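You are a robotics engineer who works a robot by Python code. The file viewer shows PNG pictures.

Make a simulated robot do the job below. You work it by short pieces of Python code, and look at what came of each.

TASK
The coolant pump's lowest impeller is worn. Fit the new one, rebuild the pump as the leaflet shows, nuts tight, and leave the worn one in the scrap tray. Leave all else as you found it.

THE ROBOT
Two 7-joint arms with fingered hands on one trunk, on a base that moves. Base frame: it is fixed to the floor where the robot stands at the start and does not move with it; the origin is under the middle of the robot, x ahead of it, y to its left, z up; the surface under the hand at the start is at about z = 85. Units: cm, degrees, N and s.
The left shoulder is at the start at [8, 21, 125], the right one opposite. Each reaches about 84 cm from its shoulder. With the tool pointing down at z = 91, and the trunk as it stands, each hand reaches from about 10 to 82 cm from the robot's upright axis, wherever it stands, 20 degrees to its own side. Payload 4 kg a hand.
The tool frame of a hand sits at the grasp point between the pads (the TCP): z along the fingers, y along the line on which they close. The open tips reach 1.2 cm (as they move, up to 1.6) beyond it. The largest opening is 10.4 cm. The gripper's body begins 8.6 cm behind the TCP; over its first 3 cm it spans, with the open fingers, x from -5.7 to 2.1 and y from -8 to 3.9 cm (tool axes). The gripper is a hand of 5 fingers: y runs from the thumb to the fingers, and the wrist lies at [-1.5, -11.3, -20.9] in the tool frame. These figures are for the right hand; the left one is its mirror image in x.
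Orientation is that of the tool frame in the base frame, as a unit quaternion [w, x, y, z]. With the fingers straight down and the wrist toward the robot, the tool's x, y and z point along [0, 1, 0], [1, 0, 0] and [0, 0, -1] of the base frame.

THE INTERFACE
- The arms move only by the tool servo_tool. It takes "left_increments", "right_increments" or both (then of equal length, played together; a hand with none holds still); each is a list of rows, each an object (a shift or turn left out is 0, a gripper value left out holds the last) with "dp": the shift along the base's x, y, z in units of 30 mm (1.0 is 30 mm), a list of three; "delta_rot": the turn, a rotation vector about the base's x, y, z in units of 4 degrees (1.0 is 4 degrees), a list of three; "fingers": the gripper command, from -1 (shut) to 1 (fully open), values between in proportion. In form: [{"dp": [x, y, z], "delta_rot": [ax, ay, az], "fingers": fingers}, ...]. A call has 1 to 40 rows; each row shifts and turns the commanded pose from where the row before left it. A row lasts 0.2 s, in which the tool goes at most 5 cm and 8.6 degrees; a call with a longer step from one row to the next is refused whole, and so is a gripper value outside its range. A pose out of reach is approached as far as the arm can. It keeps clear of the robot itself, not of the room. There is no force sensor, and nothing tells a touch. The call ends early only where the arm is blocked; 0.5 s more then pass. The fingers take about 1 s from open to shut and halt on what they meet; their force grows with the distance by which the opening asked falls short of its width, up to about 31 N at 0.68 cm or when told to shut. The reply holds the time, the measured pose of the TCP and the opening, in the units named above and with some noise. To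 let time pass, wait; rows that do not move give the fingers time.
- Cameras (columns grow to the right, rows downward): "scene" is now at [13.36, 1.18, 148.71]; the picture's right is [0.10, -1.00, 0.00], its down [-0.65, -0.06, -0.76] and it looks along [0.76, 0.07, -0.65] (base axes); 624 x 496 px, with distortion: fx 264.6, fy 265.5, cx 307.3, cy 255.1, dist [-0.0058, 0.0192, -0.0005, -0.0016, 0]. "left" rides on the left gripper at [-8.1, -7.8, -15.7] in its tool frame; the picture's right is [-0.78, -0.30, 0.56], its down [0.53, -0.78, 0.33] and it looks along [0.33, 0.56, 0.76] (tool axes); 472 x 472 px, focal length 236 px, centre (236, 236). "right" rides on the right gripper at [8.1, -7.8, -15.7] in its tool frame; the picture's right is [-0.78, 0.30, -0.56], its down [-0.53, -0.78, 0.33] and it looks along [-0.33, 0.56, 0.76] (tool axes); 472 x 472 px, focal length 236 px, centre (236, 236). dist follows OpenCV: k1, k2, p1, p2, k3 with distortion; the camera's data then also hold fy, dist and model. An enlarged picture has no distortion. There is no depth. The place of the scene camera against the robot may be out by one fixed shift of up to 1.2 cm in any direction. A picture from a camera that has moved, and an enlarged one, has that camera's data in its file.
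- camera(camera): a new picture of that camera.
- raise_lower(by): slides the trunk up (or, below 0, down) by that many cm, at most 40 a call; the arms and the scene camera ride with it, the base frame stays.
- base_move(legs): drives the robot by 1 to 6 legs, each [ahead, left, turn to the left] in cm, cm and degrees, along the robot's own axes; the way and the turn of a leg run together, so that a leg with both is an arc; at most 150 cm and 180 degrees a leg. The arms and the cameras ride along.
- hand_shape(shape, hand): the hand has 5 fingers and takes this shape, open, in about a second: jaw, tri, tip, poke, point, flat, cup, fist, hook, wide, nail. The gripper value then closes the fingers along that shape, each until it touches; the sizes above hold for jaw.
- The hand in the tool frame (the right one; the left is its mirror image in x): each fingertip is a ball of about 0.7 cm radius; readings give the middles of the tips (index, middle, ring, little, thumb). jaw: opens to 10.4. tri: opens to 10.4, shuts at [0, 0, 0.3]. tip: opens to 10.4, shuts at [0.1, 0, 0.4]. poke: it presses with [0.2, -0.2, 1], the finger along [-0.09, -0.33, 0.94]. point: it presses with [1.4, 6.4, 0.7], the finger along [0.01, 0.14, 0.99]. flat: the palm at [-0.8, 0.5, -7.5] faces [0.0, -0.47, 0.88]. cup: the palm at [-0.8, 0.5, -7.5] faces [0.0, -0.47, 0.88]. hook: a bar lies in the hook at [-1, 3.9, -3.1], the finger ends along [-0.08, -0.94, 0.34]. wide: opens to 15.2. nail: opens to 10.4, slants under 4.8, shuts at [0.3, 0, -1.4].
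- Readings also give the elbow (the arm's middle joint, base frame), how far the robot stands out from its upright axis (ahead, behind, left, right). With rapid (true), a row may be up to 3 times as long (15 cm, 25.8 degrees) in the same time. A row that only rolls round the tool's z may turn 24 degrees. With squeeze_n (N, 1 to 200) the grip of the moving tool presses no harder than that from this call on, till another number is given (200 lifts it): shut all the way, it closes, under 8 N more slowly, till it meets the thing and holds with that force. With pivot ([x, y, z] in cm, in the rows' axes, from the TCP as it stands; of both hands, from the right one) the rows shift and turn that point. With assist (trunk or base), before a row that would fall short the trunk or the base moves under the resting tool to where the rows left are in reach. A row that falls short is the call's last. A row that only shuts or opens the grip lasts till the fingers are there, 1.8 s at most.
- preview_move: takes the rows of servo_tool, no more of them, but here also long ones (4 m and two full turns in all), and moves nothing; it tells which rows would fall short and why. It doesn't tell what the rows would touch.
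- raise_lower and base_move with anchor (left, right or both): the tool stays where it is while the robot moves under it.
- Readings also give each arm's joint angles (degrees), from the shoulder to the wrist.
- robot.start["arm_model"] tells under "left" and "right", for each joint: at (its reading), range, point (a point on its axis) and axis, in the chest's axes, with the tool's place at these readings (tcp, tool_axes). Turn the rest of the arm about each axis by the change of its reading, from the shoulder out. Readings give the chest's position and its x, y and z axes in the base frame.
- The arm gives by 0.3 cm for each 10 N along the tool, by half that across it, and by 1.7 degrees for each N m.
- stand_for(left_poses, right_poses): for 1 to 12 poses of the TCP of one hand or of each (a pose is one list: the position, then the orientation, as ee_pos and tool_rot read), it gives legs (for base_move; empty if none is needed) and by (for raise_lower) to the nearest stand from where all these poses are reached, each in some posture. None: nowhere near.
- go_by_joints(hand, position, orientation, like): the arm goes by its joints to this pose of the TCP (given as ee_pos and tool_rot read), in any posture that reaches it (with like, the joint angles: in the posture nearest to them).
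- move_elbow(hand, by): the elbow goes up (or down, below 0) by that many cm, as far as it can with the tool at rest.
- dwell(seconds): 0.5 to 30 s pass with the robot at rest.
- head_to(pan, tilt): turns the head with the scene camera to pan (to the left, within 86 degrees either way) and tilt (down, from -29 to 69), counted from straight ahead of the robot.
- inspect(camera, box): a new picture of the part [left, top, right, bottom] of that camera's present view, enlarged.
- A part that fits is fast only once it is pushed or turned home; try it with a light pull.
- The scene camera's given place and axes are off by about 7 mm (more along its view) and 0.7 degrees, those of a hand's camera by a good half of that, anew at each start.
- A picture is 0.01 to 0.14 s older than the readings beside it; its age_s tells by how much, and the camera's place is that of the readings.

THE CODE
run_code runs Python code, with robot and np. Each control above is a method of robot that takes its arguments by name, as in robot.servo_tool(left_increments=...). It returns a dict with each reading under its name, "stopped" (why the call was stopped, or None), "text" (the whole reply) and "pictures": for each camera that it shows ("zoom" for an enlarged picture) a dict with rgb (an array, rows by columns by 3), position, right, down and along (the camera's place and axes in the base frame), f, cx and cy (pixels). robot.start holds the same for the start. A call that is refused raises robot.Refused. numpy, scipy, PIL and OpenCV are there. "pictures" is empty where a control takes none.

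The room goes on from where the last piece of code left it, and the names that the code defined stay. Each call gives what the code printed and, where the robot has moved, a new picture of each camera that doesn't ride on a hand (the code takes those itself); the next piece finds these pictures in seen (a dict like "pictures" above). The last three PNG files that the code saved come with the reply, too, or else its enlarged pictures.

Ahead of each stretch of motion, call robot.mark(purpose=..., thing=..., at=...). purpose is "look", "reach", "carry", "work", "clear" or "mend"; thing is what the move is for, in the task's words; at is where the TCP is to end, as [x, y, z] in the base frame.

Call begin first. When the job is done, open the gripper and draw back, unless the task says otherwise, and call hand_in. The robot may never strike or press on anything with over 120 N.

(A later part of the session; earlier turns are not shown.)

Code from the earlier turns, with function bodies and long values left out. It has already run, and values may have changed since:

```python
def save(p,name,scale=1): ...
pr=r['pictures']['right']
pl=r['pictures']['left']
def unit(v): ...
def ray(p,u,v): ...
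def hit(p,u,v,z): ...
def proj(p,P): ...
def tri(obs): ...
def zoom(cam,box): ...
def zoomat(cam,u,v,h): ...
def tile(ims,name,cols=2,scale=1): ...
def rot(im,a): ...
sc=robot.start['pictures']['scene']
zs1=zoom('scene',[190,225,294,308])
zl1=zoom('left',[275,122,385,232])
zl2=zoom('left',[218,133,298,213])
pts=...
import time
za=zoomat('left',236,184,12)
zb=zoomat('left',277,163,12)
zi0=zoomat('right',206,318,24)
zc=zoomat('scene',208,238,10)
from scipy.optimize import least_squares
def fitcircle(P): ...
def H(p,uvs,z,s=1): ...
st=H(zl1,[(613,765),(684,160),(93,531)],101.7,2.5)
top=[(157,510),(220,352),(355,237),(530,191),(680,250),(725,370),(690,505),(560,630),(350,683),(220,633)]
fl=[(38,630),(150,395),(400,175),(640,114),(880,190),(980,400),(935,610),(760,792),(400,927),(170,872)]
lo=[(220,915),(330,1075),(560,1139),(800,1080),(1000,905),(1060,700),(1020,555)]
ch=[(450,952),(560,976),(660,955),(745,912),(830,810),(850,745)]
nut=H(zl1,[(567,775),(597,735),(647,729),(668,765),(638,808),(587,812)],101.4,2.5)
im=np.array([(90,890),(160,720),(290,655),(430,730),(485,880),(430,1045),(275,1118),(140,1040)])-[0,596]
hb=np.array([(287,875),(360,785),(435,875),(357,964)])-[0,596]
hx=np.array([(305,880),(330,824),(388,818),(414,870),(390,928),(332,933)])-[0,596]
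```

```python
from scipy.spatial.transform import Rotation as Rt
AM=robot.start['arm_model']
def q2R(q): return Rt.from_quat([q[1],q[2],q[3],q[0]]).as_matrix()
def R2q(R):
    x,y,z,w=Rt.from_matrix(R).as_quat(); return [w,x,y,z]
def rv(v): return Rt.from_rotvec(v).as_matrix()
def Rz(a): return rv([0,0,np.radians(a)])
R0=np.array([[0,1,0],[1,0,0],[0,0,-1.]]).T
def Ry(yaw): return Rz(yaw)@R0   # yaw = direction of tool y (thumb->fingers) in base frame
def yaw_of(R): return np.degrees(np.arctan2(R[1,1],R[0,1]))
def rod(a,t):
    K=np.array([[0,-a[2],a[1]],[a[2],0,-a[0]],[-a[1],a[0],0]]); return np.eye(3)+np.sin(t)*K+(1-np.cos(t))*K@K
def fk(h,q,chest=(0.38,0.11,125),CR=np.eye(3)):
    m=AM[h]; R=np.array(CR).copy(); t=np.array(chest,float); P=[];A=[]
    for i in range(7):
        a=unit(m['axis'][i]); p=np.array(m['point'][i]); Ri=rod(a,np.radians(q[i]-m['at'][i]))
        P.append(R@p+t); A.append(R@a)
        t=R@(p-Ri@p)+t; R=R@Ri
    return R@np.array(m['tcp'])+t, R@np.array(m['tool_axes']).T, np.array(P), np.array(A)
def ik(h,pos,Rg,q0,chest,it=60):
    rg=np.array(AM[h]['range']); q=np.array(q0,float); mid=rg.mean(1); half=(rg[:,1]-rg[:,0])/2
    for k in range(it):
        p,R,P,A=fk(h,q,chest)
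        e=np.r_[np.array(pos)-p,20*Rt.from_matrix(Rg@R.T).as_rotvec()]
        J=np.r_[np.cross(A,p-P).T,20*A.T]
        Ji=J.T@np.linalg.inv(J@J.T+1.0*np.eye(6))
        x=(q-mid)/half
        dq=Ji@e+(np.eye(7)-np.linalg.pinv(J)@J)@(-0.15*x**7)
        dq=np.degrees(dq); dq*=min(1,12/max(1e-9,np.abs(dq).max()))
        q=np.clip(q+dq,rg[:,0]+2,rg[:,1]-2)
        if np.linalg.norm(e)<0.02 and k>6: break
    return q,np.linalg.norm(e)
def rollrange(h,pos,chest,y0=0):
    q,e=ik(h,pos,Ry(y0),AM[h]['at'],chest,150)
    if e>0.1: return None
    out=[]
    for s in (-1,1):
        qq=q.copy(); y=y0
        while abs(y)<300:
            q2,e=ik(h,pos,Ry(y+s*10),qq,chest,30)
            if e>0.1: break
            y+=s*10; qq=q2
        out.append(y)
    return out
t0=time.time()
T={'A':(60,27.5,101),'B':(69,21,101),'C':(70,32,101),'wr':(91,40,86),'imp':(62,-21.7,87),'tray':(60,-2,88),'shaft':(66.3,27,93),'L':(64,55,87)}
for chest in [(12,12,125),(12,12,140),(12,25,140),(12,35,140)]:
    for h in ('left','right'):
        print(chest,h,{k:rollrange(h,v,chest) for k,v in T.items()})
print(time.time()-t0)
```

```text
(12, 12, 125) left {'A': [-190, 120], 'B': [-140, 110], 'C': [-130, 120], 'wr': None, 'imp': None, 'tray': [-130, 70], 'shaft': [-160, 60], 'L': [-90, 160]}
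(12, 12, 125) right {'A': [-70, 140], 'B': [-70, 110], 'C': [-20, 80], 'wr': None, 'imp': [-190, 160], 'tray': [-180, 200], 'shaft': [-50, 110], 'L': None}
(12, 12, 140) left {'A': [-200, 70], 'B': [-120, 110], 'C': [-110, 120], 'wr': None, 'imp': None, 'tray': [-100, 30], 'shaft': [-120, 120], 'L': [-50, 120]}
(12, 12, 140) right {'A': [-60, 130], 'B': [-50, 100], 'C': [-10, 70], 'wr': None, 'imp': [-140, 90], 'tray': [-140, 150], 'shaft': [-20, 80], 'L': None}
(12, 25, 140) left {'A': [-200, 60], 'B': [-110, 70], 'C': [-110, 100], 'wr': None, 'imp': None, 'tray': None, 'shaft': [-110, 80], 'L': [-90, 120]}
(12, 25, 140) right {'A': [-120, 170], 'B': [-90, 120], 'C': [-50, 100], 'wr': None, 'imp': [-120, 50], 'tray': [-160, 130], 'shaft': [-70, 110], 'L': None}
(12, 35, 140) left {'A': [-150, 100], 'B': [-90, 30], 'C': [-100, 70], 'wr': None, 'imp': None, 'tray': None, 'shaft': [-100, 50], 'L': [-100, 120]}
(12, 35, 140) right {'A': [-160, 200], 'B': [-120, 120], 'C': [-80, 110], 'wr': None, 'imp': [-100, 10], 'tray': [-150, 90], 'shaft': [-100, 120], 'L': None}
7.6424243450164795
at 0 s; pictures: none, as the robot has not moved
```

```python
z=zoom('scene',[0,280,270,495]); save(z,'a.png',1.6)
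z2=zoom('scene',[250,330,460,495]); save(z2,'b.png',1.6)
for zz in (15,25,35): print(zz,[hit(sc,u,v,zz) for u,v in [(133,389),(250,418),(370,445)]])
print([hit(sc,u,v,0) for u,v in [(118,404),(147,410),(380,468)]])
def pose(p,yaw): return list(map(float,p))+list(map(float,R2q(Ry(yaw))))
print(robot.stand_for(left_poses=[pose((91,41,86.5),-18)])['text'])
for chest in [(14,15,125),(14,15,118),(17,18,125),(20,18,125),(20,18,132)]:
    print(chest,{k:rollrange('left',v,chest,-18) for k,v in T.items()})
```

```text
15 [array([61.09, 90.69, 15.  ]), array([53.88, 30.9 , 15.  ]), array([ 48.81, -22.29,  15.  ])]
25 [array([57.52, 84.  , 25.  ]), array([50.85, 28.67, 25.  ]), array([ 46.16, -20.54,  25.  ])]
35 [array([53.95, 77.3 , 35.  ]), array([47.82, 26.45, 35.  ]), array([ 43.51, -18.78,  35.  ])]
[array([ 58.79, 103.85,   0.  ]), array([57.32, 87.48,  0.  ]), array([ 44.73, -28.62,   0.  ])]
legs: [[22.5, 22.5, 0.0], [0.0, 0.0, -15.0]]
by: -10.0
(14, 15, 125) {'A': [-218, 112], 'B': [-148, 112], 'C': [-138, 122], 'wr': None, 'imp': None, 'tray': [-138, 62], 'shaft': [-188, 52], 'L': [-118, 182]}
(14, 15, 118) {'A': [-168, 112], 'B': [-138, 92], 'C': [-128, 112], 'wr': None, 'imp': None, 'tray': [-148, 72], 'shaft': [-158, 132], 'L': [-128, 182]}
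(17, 18, 125) {'A': [-228, 92], 'B': [-158, 112], 'C': [-158, 132], 'wr': [-18, 32], 'imp': None, 'tray': [-138, 52], 'shaft': [-208, 42], 'L': [-168, 202]}
(20, 18, 125) {'A': [-238, 82], 'B': [-178, 112], 'C': [-168, 122], 'wr': [-38, 52], 'imp': None, 'tray': [-148, 62], 'shaft': [-218, 32], 'L': [-178, 212]}
(20, 18, 132) {'A': [-238, 22], 'B': [-208, 112], 'C': [-198, 42], 'wr': [-18, 42], 'imp': None, 'tray': [-138, 52], 'shaft': [-208, 62], 'L': [-168, 202]}
at 0 s; pictures: scene, a.png, b.png
```

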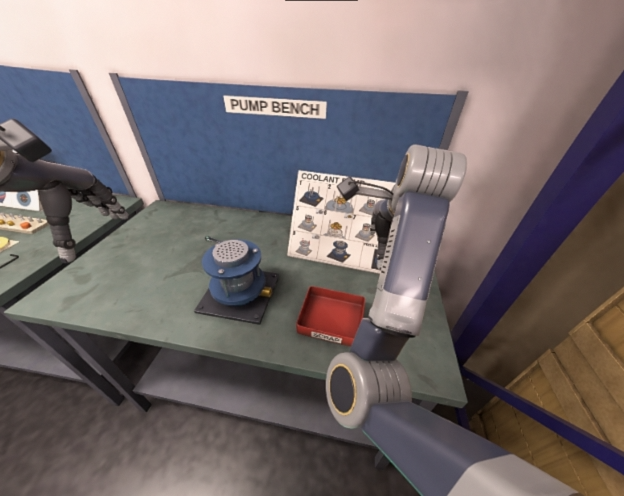

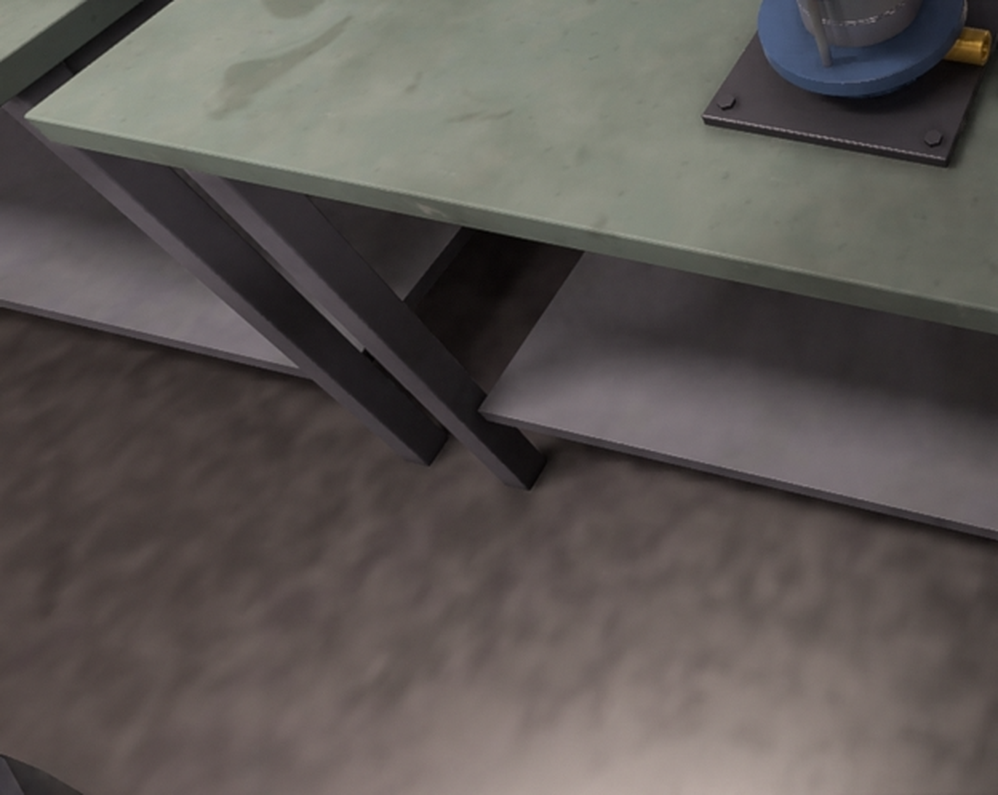

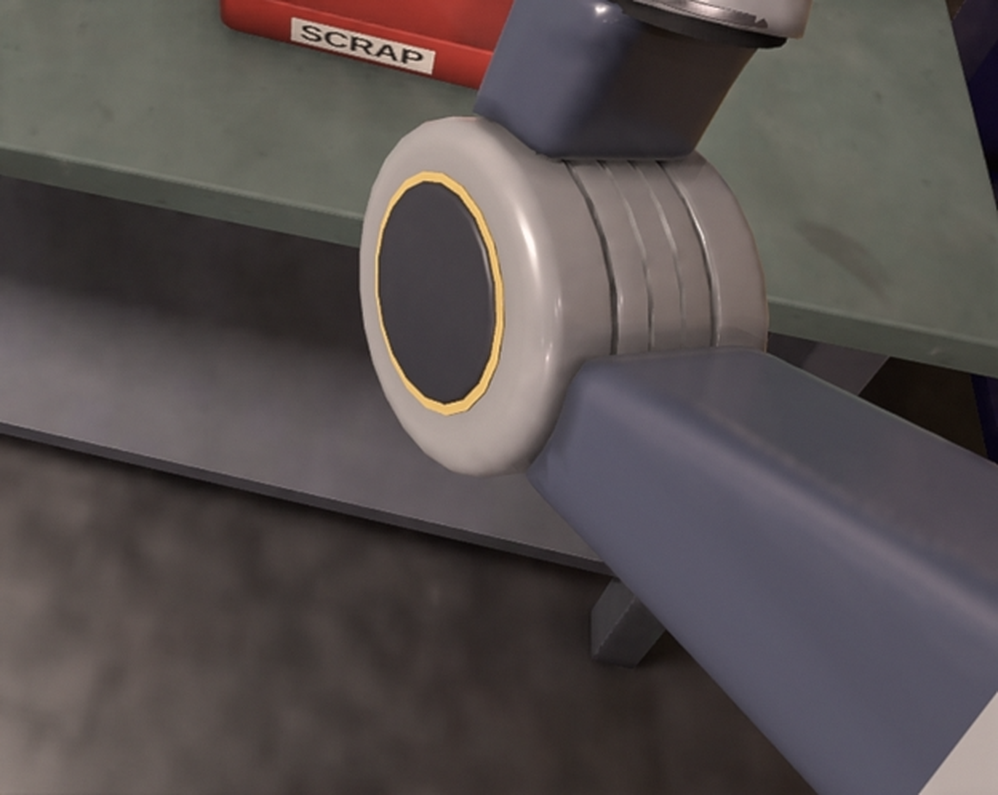

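```python
for i in range(4):
    r=robot.camera(camera='left'); p=r['pictures']['left']; print(p['position'],np.round(p['along'],4).tolist(),list(r.keys()))
r=robot.preview_move(left_increments=[{'dp':[0,0,0]}]); print(r.keys())
start_views={'scene':zs1,'left':zl1,'wrench':zl2,'imp':zi0,'sc':sc,'pl':pl,'pr':pr}
S=dict(robot.start)
def upd(r):
    for k,v in r.items():
        if k not in('pictures','text','stopped'): S[k]=v
    return r
def cur(h): return np.array(S[h+'_ee_pos'],float), q2R(S[h+'_tool_rot'])
def show(h,r=None):
    p,R=cur(h)
    tilt=np.degrees(np.arccos(np.clip(-R[2,2],-1,1)))
    print(h,'t',S['time_s'],'pos',p,'yaw %.1f tilt %.1f'%(yaw_of(R),tilt),'open',S[h+'_opening'],'q',S[h+'_joint angles'],'elbow',S[h+'_elbow'], 'STOP:'+str(r['stopped']) if r and r['stopped'] else '')
def tips(h):
    p,R=cur(h); return np.array(S[h+'_fingertips'])@R.T+p
for chest in [(18.5,24,125)]:
    CRh=Rz(-6)
    for h in ('left','right'):
        print(h,{k:rollrange(h,CRh.T@(np.array(v)-chest)+np.array([0,0,125]),(0,0,125),-12 if h=='left' else 6) for k,v in {**T,'L2':(78,58,87),'L3':(60,68,87),'wr2':(91.5,43,86)}.items()})
```

```text
[ 37.24  30.63 138.22] [0.5544, 0.3337, -0.7624] ['stopped', 'text', 'taken', 'pictures']
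[ 37.24  30.63 138.22] [0.5544, 0.3337, -0.7624] ['stopped', 'text', 'taken', 'pictures']
[ 37.24  30.63 138.22] [0.5544, 0.3337, -0.7624] ['stopped', 'text', 'taken', 'pictures']
[ 37.24  30.63 138.22] [0.5544, 0.3337, -0.7624] ['stopped', 'text', 'taken', 'pictures']
dict_keys(['stopped', 'text', 'every row is in reach', 'left fingertips at the last pose, as now bent (base frame)', 'pictures'])
left {'A': [-232, 88], 'B': [-162, 118], 'C': [-172, 118], 'wr': [-42, 58], 'imp': None, 'tray': [-132, 48], 'shaft': [-212, 38], 'L': [-182, 98], 'L2': [-82, 138], 'L3': [-152, 238], 'wr2': [-32, 58]}
right {'A': [-114, 196], 'B': [-104, 156], 'C': [-74, 136], 'wr': None, 'imp': [-194, 146], 'tray': [-204, 206], 'shaft': [-104, 166], 'L': None, 'L2': None, 'L3': None, 'wr2': None}
at 0 s; pictures: scene
```

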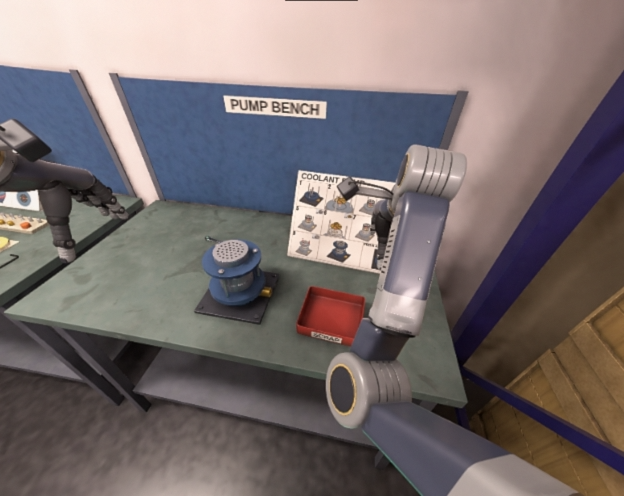

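```python
robot.mark(purpose='reach',thing='wrench',at=[91.5,42.5,86])
r=upd(robot.base_move(legs=[[17.3,24.8,-6]]))
print(r['text'])
```

```text
time_s: 2.5
left_ee_pos: [67.33, 57.29, 122.44]
left_tool_rot: [0.0, 0.742, 0.67, -0.002]
left_opening: 10.37
left_shape: jaw
left_fingertips: [[-0.65, 5.78, 0.28], [1.12, 5.87, 0.42], [2.78, 6.0, 0.08], [4.27, 5.66, -1.97], [-0.02, -5.97, 0.21]]
left_joint angles: [64.9, 79.9, -32.6, 97.3, 68.2, -112.2, 13.1]
left_elbow: [42.6, 68.89, 118.03]
right_ee_pos: [75.56, 7.42, 113.07]
right_tool_rot: [0.0, 0.743, 0.67, -0.003]
right_opening: 10.36
right_shape: jaw
right_fingertips: [[0.65, 5.8, 0.29], [-1.12, 5.87, 0.36], [-2.73, 5.91, 0.02], [-4.28, 5.71, -1.87], [0.04, -6.0, 0.21]]
right_joint angles: [-32.5, 63.8, 27.5, 86.8, -32.1, -104.0, -9.1]
right_elbow: [47.18, 14.03, 110.29]
trunk travel left (down, up): [-62.5, 21.5]
robot x, y, heading: [18.48, 22.98, -6.0]
stands out: [66.0, 27.0, 55.0, 29.6]
chest position: [18.97, 23.68, 124.96]
chest axes: [[0.9947, -0.103, -0.0035], [0.103, 0.9947, -0.0025], [0.0037, 0.0021, 1.0]]
head pan, tilt: [5.5, 40.4]
at 2 s; pictures: scene
```

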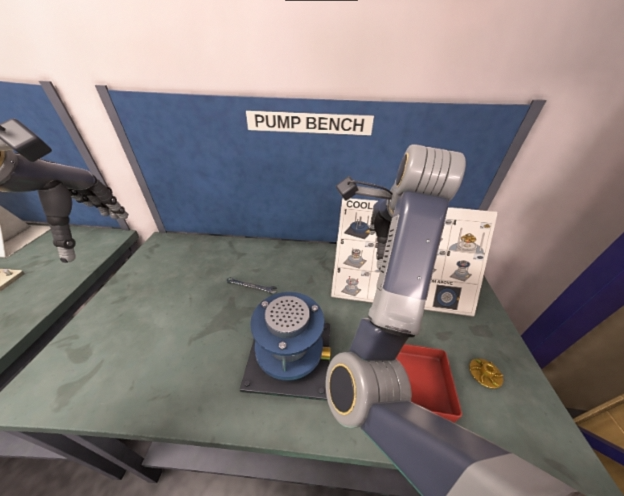

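```python
sc2=seen['scene']; print({k:v for k,v in sc2.items() if k!='rgb'})
zs2=zoom('scene',[236,285,340,368]); zs2w=zoom('scene',[215,260,290,320])
pl2=robot.camera(camera='left')['pictures']['left']
save(zs2,'a.png',2); save(zs2w,'b.png',2); save(pl2,'c.png',2)
```

```text
{'position': array([ 32.11,  23.31, 148.7 ]), 'right': array([-0.01, -1.  ,  0.  ]), 'down': array([-0.65,  0.  , -0.76]), 'along': array([ 0.76, -0.01, -0.65]), 'f': 264.6, 'cx': 307.3, 'cy': 255.1, 'fy': 265.5, 'dist': array([-0.01,  0.02, -0.  , -0.  ,  0.  ]), 'model': 'radial', 'age_s': 0.044}
at 2 s; pictures: a.png, b.png, c.png
```

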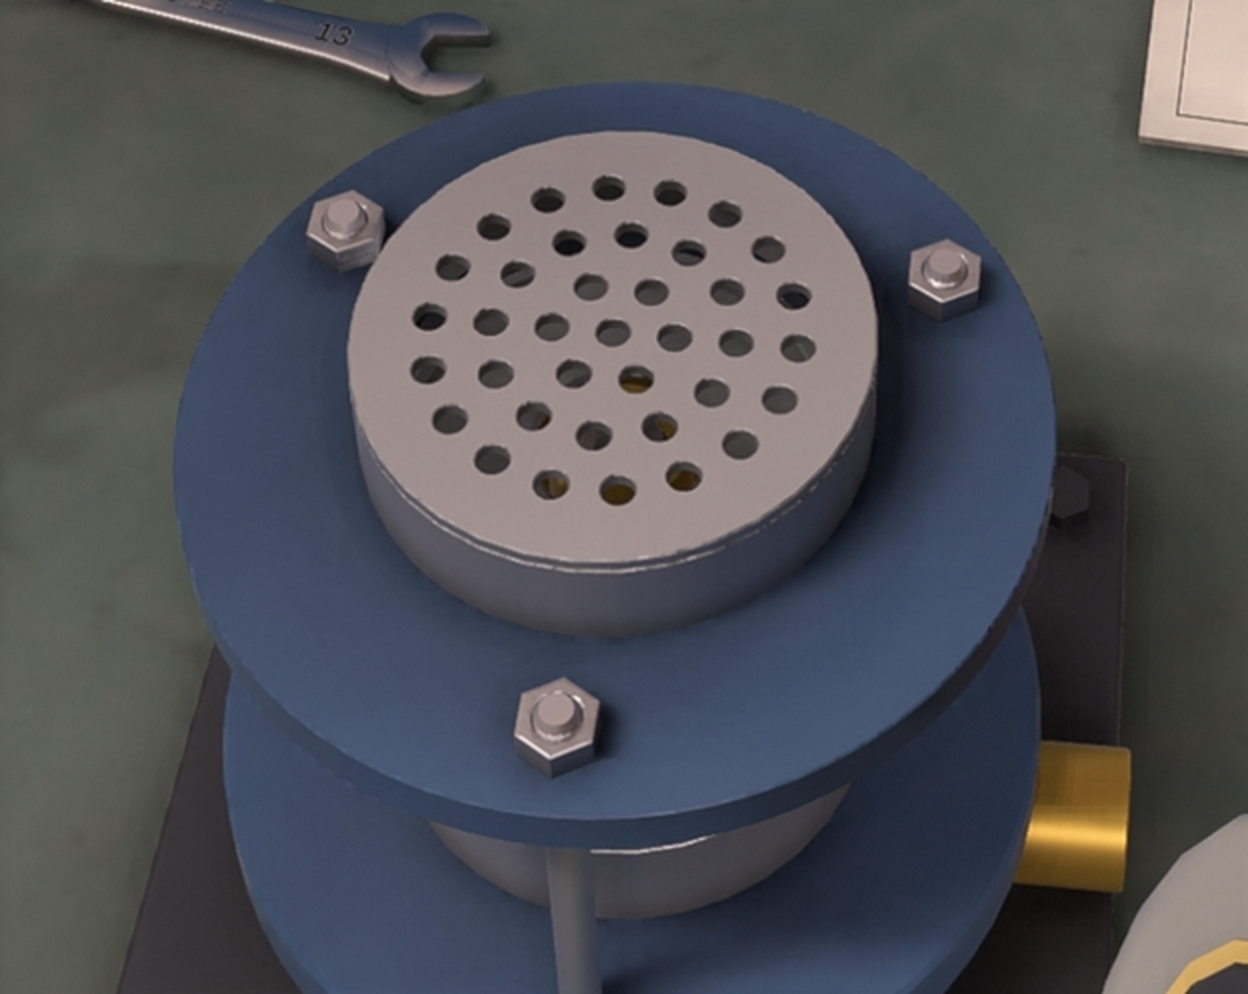

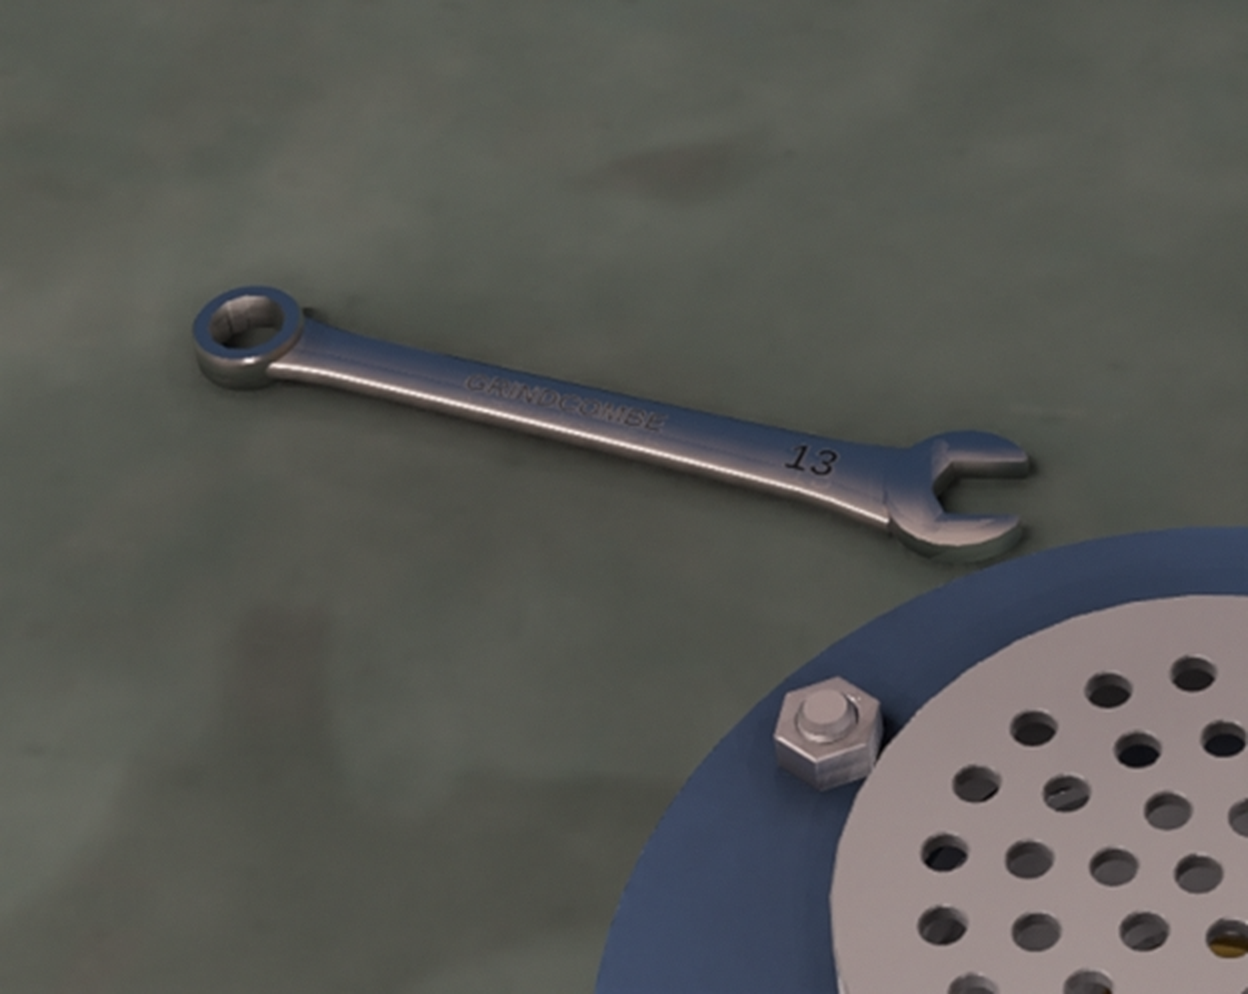

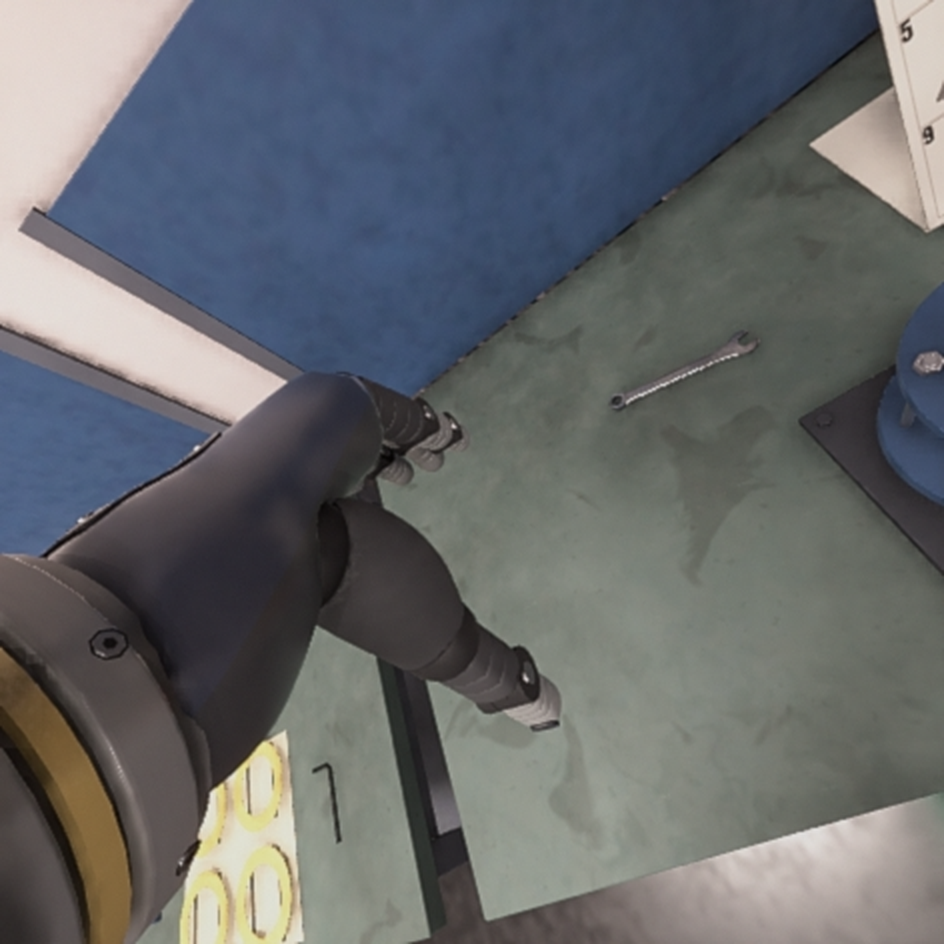

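```python
zl3=zoom('left',[300,140,385,225]); zl4=zoom('left',[392,150,472,230])
save(zl3,'a.png',2); save(zl4,'b.png',2)
zs2b=zoom('scene',[235,345,315,409]); save(zs2b,'c.png',1.5)
```

```text
at 2 s; pictures: a.png, b.png, c.png
```

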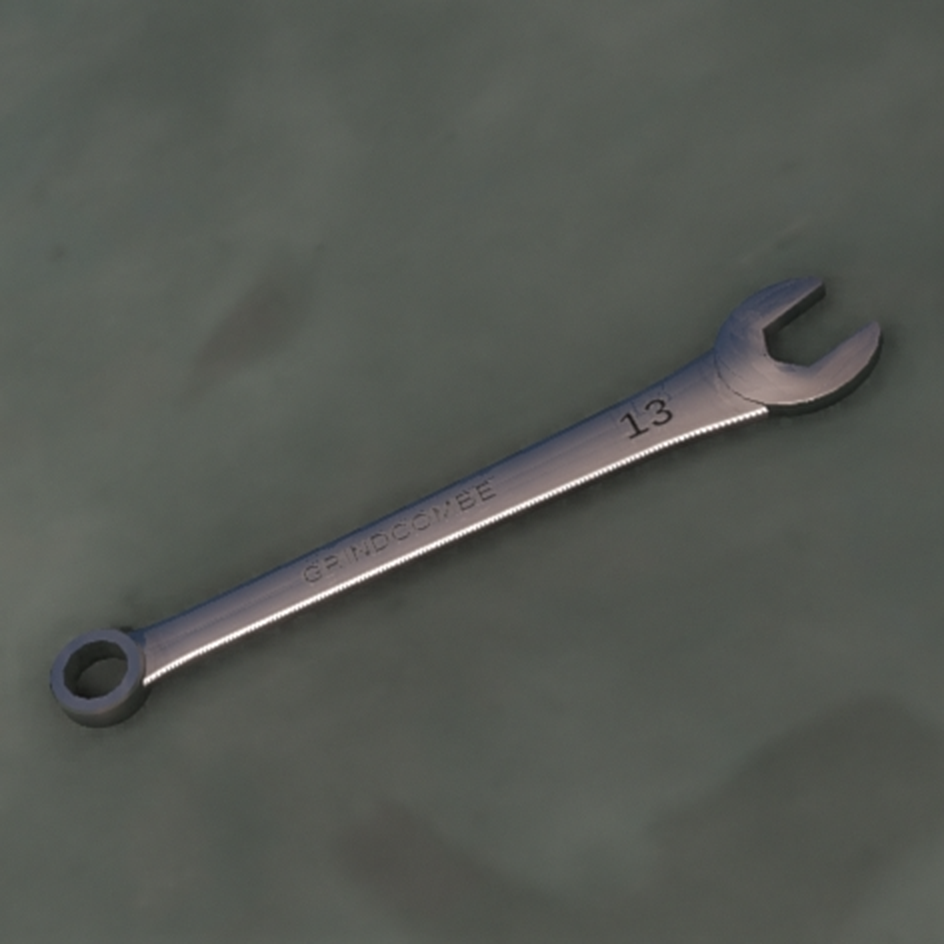

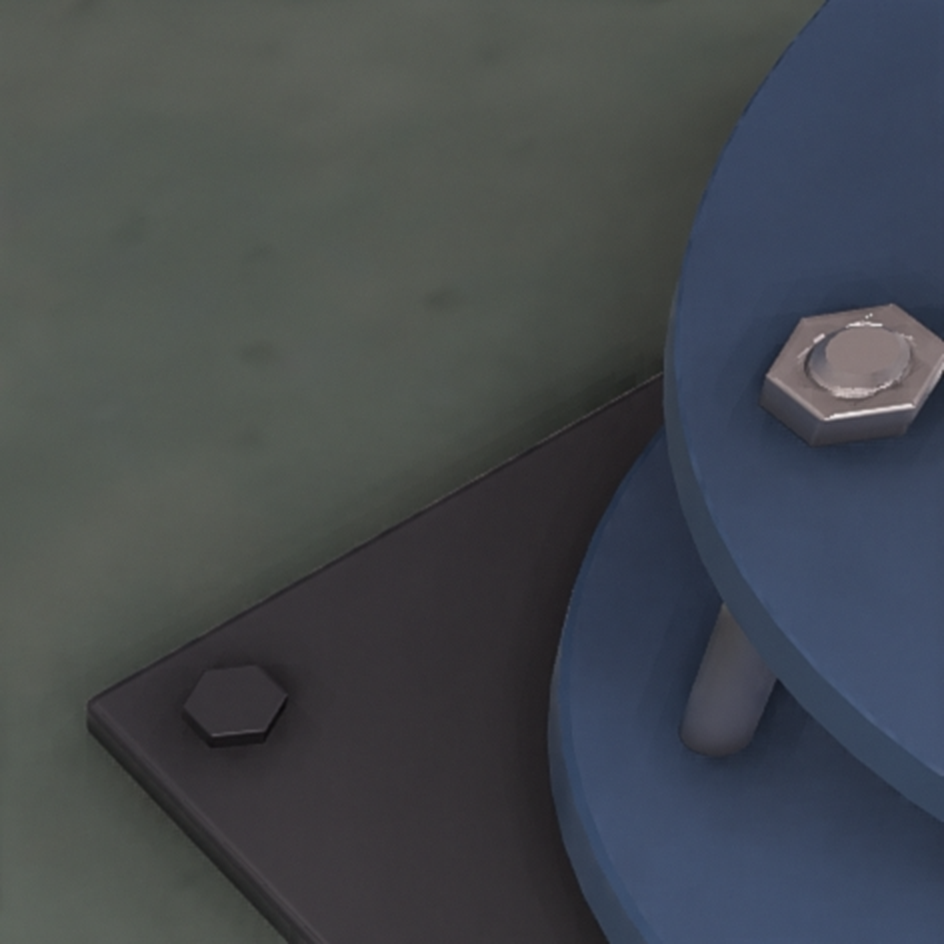

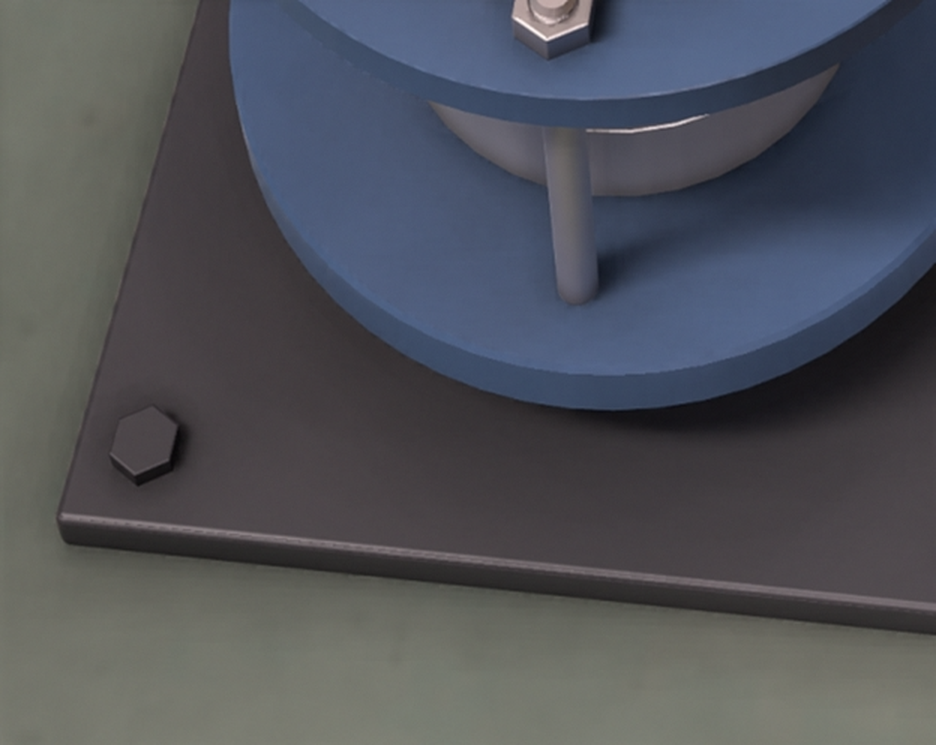

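```python
CAL={'scene':np.zeros(6),'left':np.zeros(6),'right':np.zeros(6)}
def cor(p,cam,c=None):
    c=CAL[cam] if c is None else c
    Rc=np.array([p['right'],p['down'],p['along']],float).T
    U,_,Vt=np.linalg.svd(Rc); Rc=U@Vt
    q=dict(p); q['position']=np.array(p['position'],float)+Rc@c[:3]
    Rn=Rc@rv(np.radians(c[3:6])); q['right'],q['down'],q['along']=Rn.T
    return q
OBS=[]
def add(cam,p,s,w=1.0,**feats):
    for k,(u,v) in feats.items(): OBS.append((cam,p,k,u/s,v/s,w))
add('scene',zs1,2,A=(370,541),B=(782,294),C=(323,233),S=(484,301),ring=(209,151),bFL=(127,973),bBR=(1002,596))
add('left',zl1,2.5,A=(613,765),B=(684,160),C=(93,531),S=(422,433))
add('left',zl2,2,ring=(191,594),C=(776,459),n13=(585,411))
add('scene',zs2,2,A=(556,710),B=(945,262),C=(343,212),S=(613,332))
add('scene',zs2w,2,ring=(248,322),n13=(811,461),C=(824,707))
add('left',zl3,2,ring=(97,670),n13=(647,418))
add('left',zl4,2,C=(868,352),bBL=(236,700))
add('scene',zs2b,1.5,bFL=(144,440))
PT={'A':[60,27.5,101.7],'B':[69,21,101.7],'C':[70,32,101.7],'S':[66,27,103.5],'ring':[92,47,86],'n13':[89,35,85.5],'bFL':[60,36,86.5],'bBR':[74,18,86.5],'bBL':[76,34,86.5]}
def ba(verbose=True,extra=None):
    names=sorted({o[2] for o in OBS}); cams=['scene','left','right']
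    views=sorted({(o[0],)+tuple(np.round(o[1]['position'],3)) for o in OBS}); vi={v:i for i,v in enumerate(views)}
    x0=np.r_[np.concatenate([CAL[c] for c in cams]),np.concatenate([PT[n] for n in names]),np.zeros(6*len(views))]
    groups={}
    for o in OBS: groups.setdefault(id(o[1]),[]).append(o)
    def res(x,full=False):
        C={c:x[6*i:6*i+6] for i,c in enumerate(cams)}; P={n:x[18+3*i:21+3*i] for i,n in enumerate(names)}
        V=x[18+3*len(names):].reshape(-1,6); out=[]; rep=[]
        for g in groups.values():
            cam,p=g[0][0],g[0][1]; k=vi[(cam,)+tuple(np.round(p['position'],3))]
            q=cor(p,cam,C[cam]+V[k]); uv=proj(q,[P[o[2]] for o in g])
            for o,w in zip(g,uv):
                e=(w-[o[3],o[4]]); out+=list(e*o[5]/1.0); rep.append((cam,k,o[2],e))
        for c in cams:
            s=0.5 if c=='scene' else 0.25; out+=list(C[c][:3]/s)+list(C[c][3:]/s)
        out+=list((V[:,:3]/0.02).ravel())+list((V[:,3:]/0.03).ravel())
        if all(k in P for k in 'ABC'): out+=[(P['A'][2]-P['B'][2])/0.01,(P['A'][2]-P['C'][2])/0.01]
        bs=[P[k][2] for k in ('bFL','bBR','bBL','bFR') if k in P]; out+=[(b-bs[0])/0.01 for b in bs[1:]]
        if extra: out+=list(extra(P))
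        return (C,P,V,rep) if full else np.array(out)
    s=least_squares(res,x0); C,P,V,rep=res(s.x,True)
    sd=np.sqrt(np.diag(np.linalg.inv(s.jac.T@s.jac)))
    for i,c in enumerate(cams):
        CAL[c]=C[c].copy()
        if verbose: print(c,np.round(C[c],3),'sd',sd[6*i:6*i+6])
    for i,n in enumerate(names):
        PT[n]=P[n].copy()
        if verbose: print(n,P[n],'sd',sd[18+3*i:21+3*i])
    e=np.array([np.linalg.norm(r[3]) for r in rep]); print('rms px',np.sqrt((e**2).mean()),'worst',[(rep[i][:3],round(e[i],1)) for i in np.argsort(-e)[:4]],'view dev',np.abs(V).max(0))
ba()
```

```text
scene [ 0.07  0.72  0.18  0.49  0.42 -0.21] sd [0.24 0.25 0.27 0.19 0.17 0.19]
left [-0.1  -0.1  -0.1  -0.02  0.13  0.13] sd [0.22 0.23 0.22 0.17 0.16 0.17]
right [ 0. -0.  0. -0.  0.  0.] sd [0.25 0.25 0.25 0.25 0.25 0.25]
A [ 60.27  27.38 101.1 ] sd [0.23 0.26 0.27]
B [ 69.52  20.71 101.1 ] sd [0.24 0.26 0.27]
C [ 70.7   32.06 101.1 ] sd [0.23 0.26 0.27]
S [ 66.84  26.72 102.51] sd [0.24 0.25 0.29]
bBL [76.22 34.31 86.8 ] sd [0.27 0.3  0.32]
bBR [74.36 17.43 86.8 ] sd [0.34 0.28 0.32]
bFL [59.31 36.04 86.8 ] sd [0.28 0.3  0.32]
n13 [89.53 35.87 85.74] sd [0.26 0.29 0.35]
ring [92.78 47.25 86.17] sd [0.26 0.3  0.37]
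rms px 0.7545124104915429 worst [(('scene', 2, 'C'), np.float64(2.4)), (('left', 0, 'C'), np.float64(1.4)), (('left', 0, 'C'), np.float64(1.0)), (('scene', 2, 'A'), np.float64(1.0))] view dev [0. 0. 0. 0. 0. 0.]
at 2 s; pictures: none, as the robot has not moved
```

```python
from scipy.spatial.transform import Slerp
CMD={h:cur(h) for h in ('left','right')}
def g(op,full=10.4): return float(np.clip(2*op/full-1,-1,1))
def rows_from(h,poses,fing=None):
    p,R=CMD[h]; rows=[]
    for i,(p2,R2) in enumerate(poses):
        row={'dp':[float(x) for x in (p2-p)/3],'delta_rot':[float(x) for x in np.degrees(Rt.from_matrix(R2@R.T).as_rotvec())/4]}
        if fing is not None and fing[i] is not None: row['fingers']=float(fing[i])
        rows.append(row); p,R=p2,R2
    return rows
def path(h,wps,v=4.0,w=7.5,start=None,ease=True,blend=0.0,nmin=1):
    """smooth poses through waypoints [(pos,R)], at most v cm and w deg a row"""
    p0,Ra=CMD[h] if start is None else start
    P=[np.array(p0,float)]+[np.array(a,float) for a,b in wps]; Rs=[Ra]+[b for a,b in wps]
    L=[max(np.linalg.norm(P[i+1]-P[i])/v,np.degrees(np.linalg.norm(Rt.from_matrix(Rs[i+1]@Rs[i].T).as_rotvec()))/w,1e-6) for i in range(len(wps))]
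    s=np.r_[0,np.cumsum(L)]; T=s[-1]; sl=Slerp(s,Rt.from_matrix(np.array(Rs)))
    if ease and T>1.5:
        n=max(int(np.ceil(T+1.2)),nmin); wt=np.ones(n); wt[0]=0.5; wt[-1]=0.35
        if n>4: wt[-2]=0.75; 
        while T*wt.max()/wt.sum()>1.0: wt=np.insert(wt,1,1.0)
    else: wt=np.ones(max(int(np.ceil(T)),nmin))
    ts=np.minimum(np.cumsum(wt)/wt.sum()*T,T); P=np.array(P)
    f=lambda t:np.array([np.interp(t,s,P[:,k]) for k in range(3)])
    out=[]
    for t in ts:
        b=min(blend,t,T-t)
        pos=np.mean([f(t+d) for d in np.linspace(-b,b,7)],axis=0) if b>0 else f(t)
        out.append((pos,sl(t).as_matrix()))
    return out
def run(seq,fing=None,preview=False,quiet=False,**kw):
    """seq: {hand:poses}; fing: {hand:list or value for the first row}"""
    n=max(len(v) for v in seq.values()); args={}
    for h,ps in seq.items():
        ps=list(ps)+[ps[-1]]*(n-len(ps)); seq[h]=ps
        f=None if fing is None else fing.get(h)
        if f is not None and np.isscalar(f): f=[f]+[None]*(n-1)
        if f is not None: f=list(f)+[None]*(n-len(f))
        args[h+'_increments']=rows_from(h,ps,f)
    if preview:
        r=robot.preview_move(**{k:v[:40] for k,v in args.items()}); print(n,'rows:',r['text'][:600]); return r
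    for i in range(0,n,40):
        r=upd(robot.servo_tool(**{k:v[i:i+40] for k,v in args.items()},**kw))
        if r['stopped']:
            for h in seq: CMD[h]=cur(h); show(h,r)
            print(r['text']); return r
    for h in seq:
        CMD[h]=seq[h][-1]
        if not quiet:
            show(h,r); p,R=cur(h); print('   meas-cmd',p-CMD[h][0],np.degrees(Rt.from_matrix(R@CMD[h][1].T).as_rotvec()))
    return r
def go(h,wps,fing=None,v=4.0,w=7.5,blend=0.0,preview=False,nmin=1,quiet=False,**kw):
    return run({h:path(h,wps,v,w,blend=blend,nmin=nmin)},None if fing is None else {h:fing},preview=preview,quiet=quiet,**kw)
robot.mark(purpose='reach',thing='wrench',at=[91.6,42.8,86])
r=upd(robot.hand_shape(shape='tri',hand='left')); print(S['left_fingertips'],S['left_opening'])
go('left',[((91.6,42.8,93),Ry(-16))],preview=True)
r=go('left',[((91.6,42.8,93),Ry(-16))],fing=g(3.0))
print(S['left_fingertips'])
pl3=robot.camera(camera='left')['pictures']['left']; save(pl3,'a.png',2)
```

```text
[[-0.91, 5.83, 0.29], [0.86, 5.93, 0.38], [2.62, -0.72, -5.11], [3.72, -0.95, -5.61], [-0.02, -5.97, 0.21]] 10.2
12 rows: every row is in reach
left fingertips at the last pose, as now bent (base frame): [[96.7, 40.1, 92.8], [97.3, 41.8, 92.7], [91.5, 45.2, 98.2], [91.5, 46.3, 98.7], [85.7, 44.2, 92.9]]
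left t 6.9 pos [91.23 42.6  93.01] yaw -16.1 tilt 0.2 open 2.81 q [31.0, 64.0, -57.9, 48.8, 50.7, -56.8, -1.7] elbow [51.9, 56.19, 110.73] 
   meas-cmd [-0.37 -0.2   0.01] [-0.18 -0.14 -0.1 ]
[[-0.91, 2.18, 0.48], [0.89, 2.13, 0.43], [2.45, -0.68, -5.48], [3.55, -0.77, -6.21], [0.01, -2.36, 0.27]]
at 7 s; pictures: scene, a.png
```

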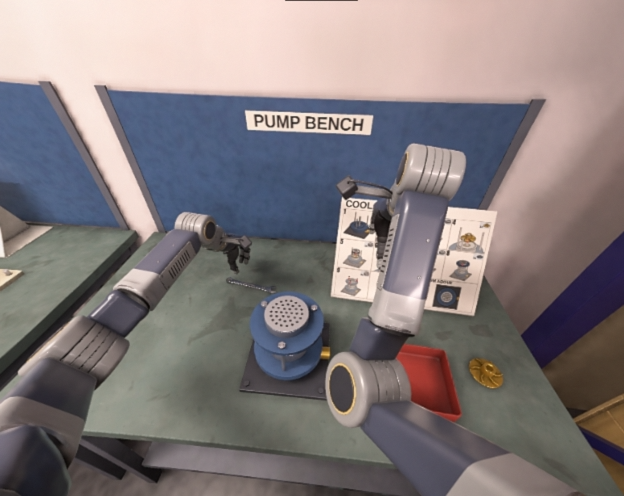

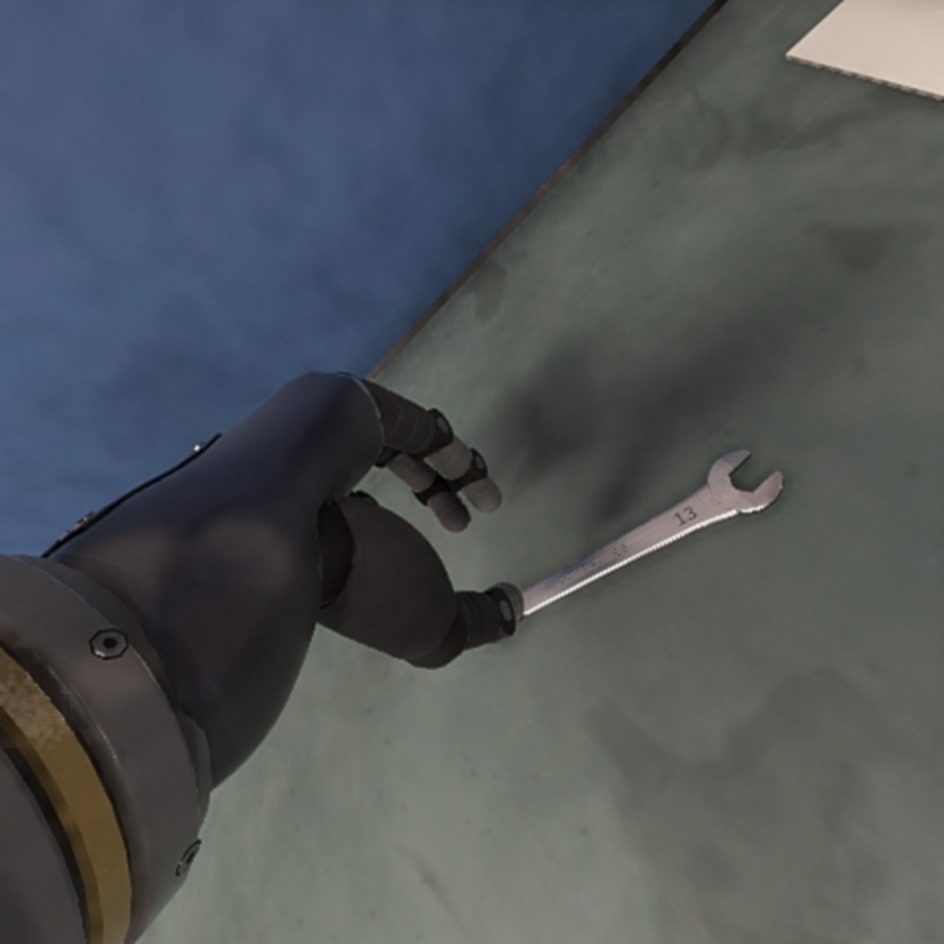

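```python
print(r['text'])
print(seen['scene']['position'], sc2['position'], np.round(seen['scene']['along'],4).tolist(), np.round(sc2['along'],4).tolist())
zl5=zoom('left',[320,205,400,285]); save(zl5,'a.png',2)
zs3=zoom('scene',[205,230,309,313]); save(zs3,'b.png',2)
```

```text
time_s: 6.9
left_ee_pos: [91.23, 42.6, 93.01]
left_tool_rot: [0.002, 0.799, 0.601, 0.0]
left_opening: 2.81
left_shape: tri
left_fingertips: [[-0.91, 2.18, 0.48], [0.89, 2.13, 0.43], [2.45, -0.68, -5.48], [3.55, -0.77, -6.21], [0.01, -2.36, 0.27]]
left_joint angles: [31.0, 64.0, -57.9, 48.8, 50.7, -56.8, -1.7]
left_elbow: [51.9, 56.19, 110.73]
right_ee_pos: [75.5, 7.34, 113.14]
right_tool_rot: [0.0, 0.743, 0.67, -0.001]
right_opening: 10.36
right_shape: jaw
right_fingertips: [[0.65, 5.8, 0.29], [-1.12, 5.87, 0.36], [-2.73, 5.91, 0.02], [-4.28, 5.71, -1.87], [0.04, -6.0, 0.21]]
right_joint angles: [-32.6, 64.0, 27.4, 86.9, -32.2, -104.2, -9.0]
right_elbow: [47.18, 14.03, 110.29]
left joints allow a turn about the tool's z of: [40.0, -90.0]
trunk travel left (down, up): [-62.5, 21.5]
robot x, y, heading: [18.48, 22.98, -6.0]
stands out: [76.6, 27.0, 43.6, 29.8]
chest position: [18.97, 23.4, 124.99]
chest axes: [[0.9947, -0.1031, -0.0033], [0.1031, 0.9947, -0.0009], [0.0034, 0.0006, 1.0]]
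head pan, tilt: [5.5, 40.4]
[ 32.06  23.08 148.61] [ 32.11  23.31 148.7 ] [0.7591, -0.0056, -0.651] [0.7588, -0.0065, -0.6512]
at 7 s; pictures: a.png, b.png
```

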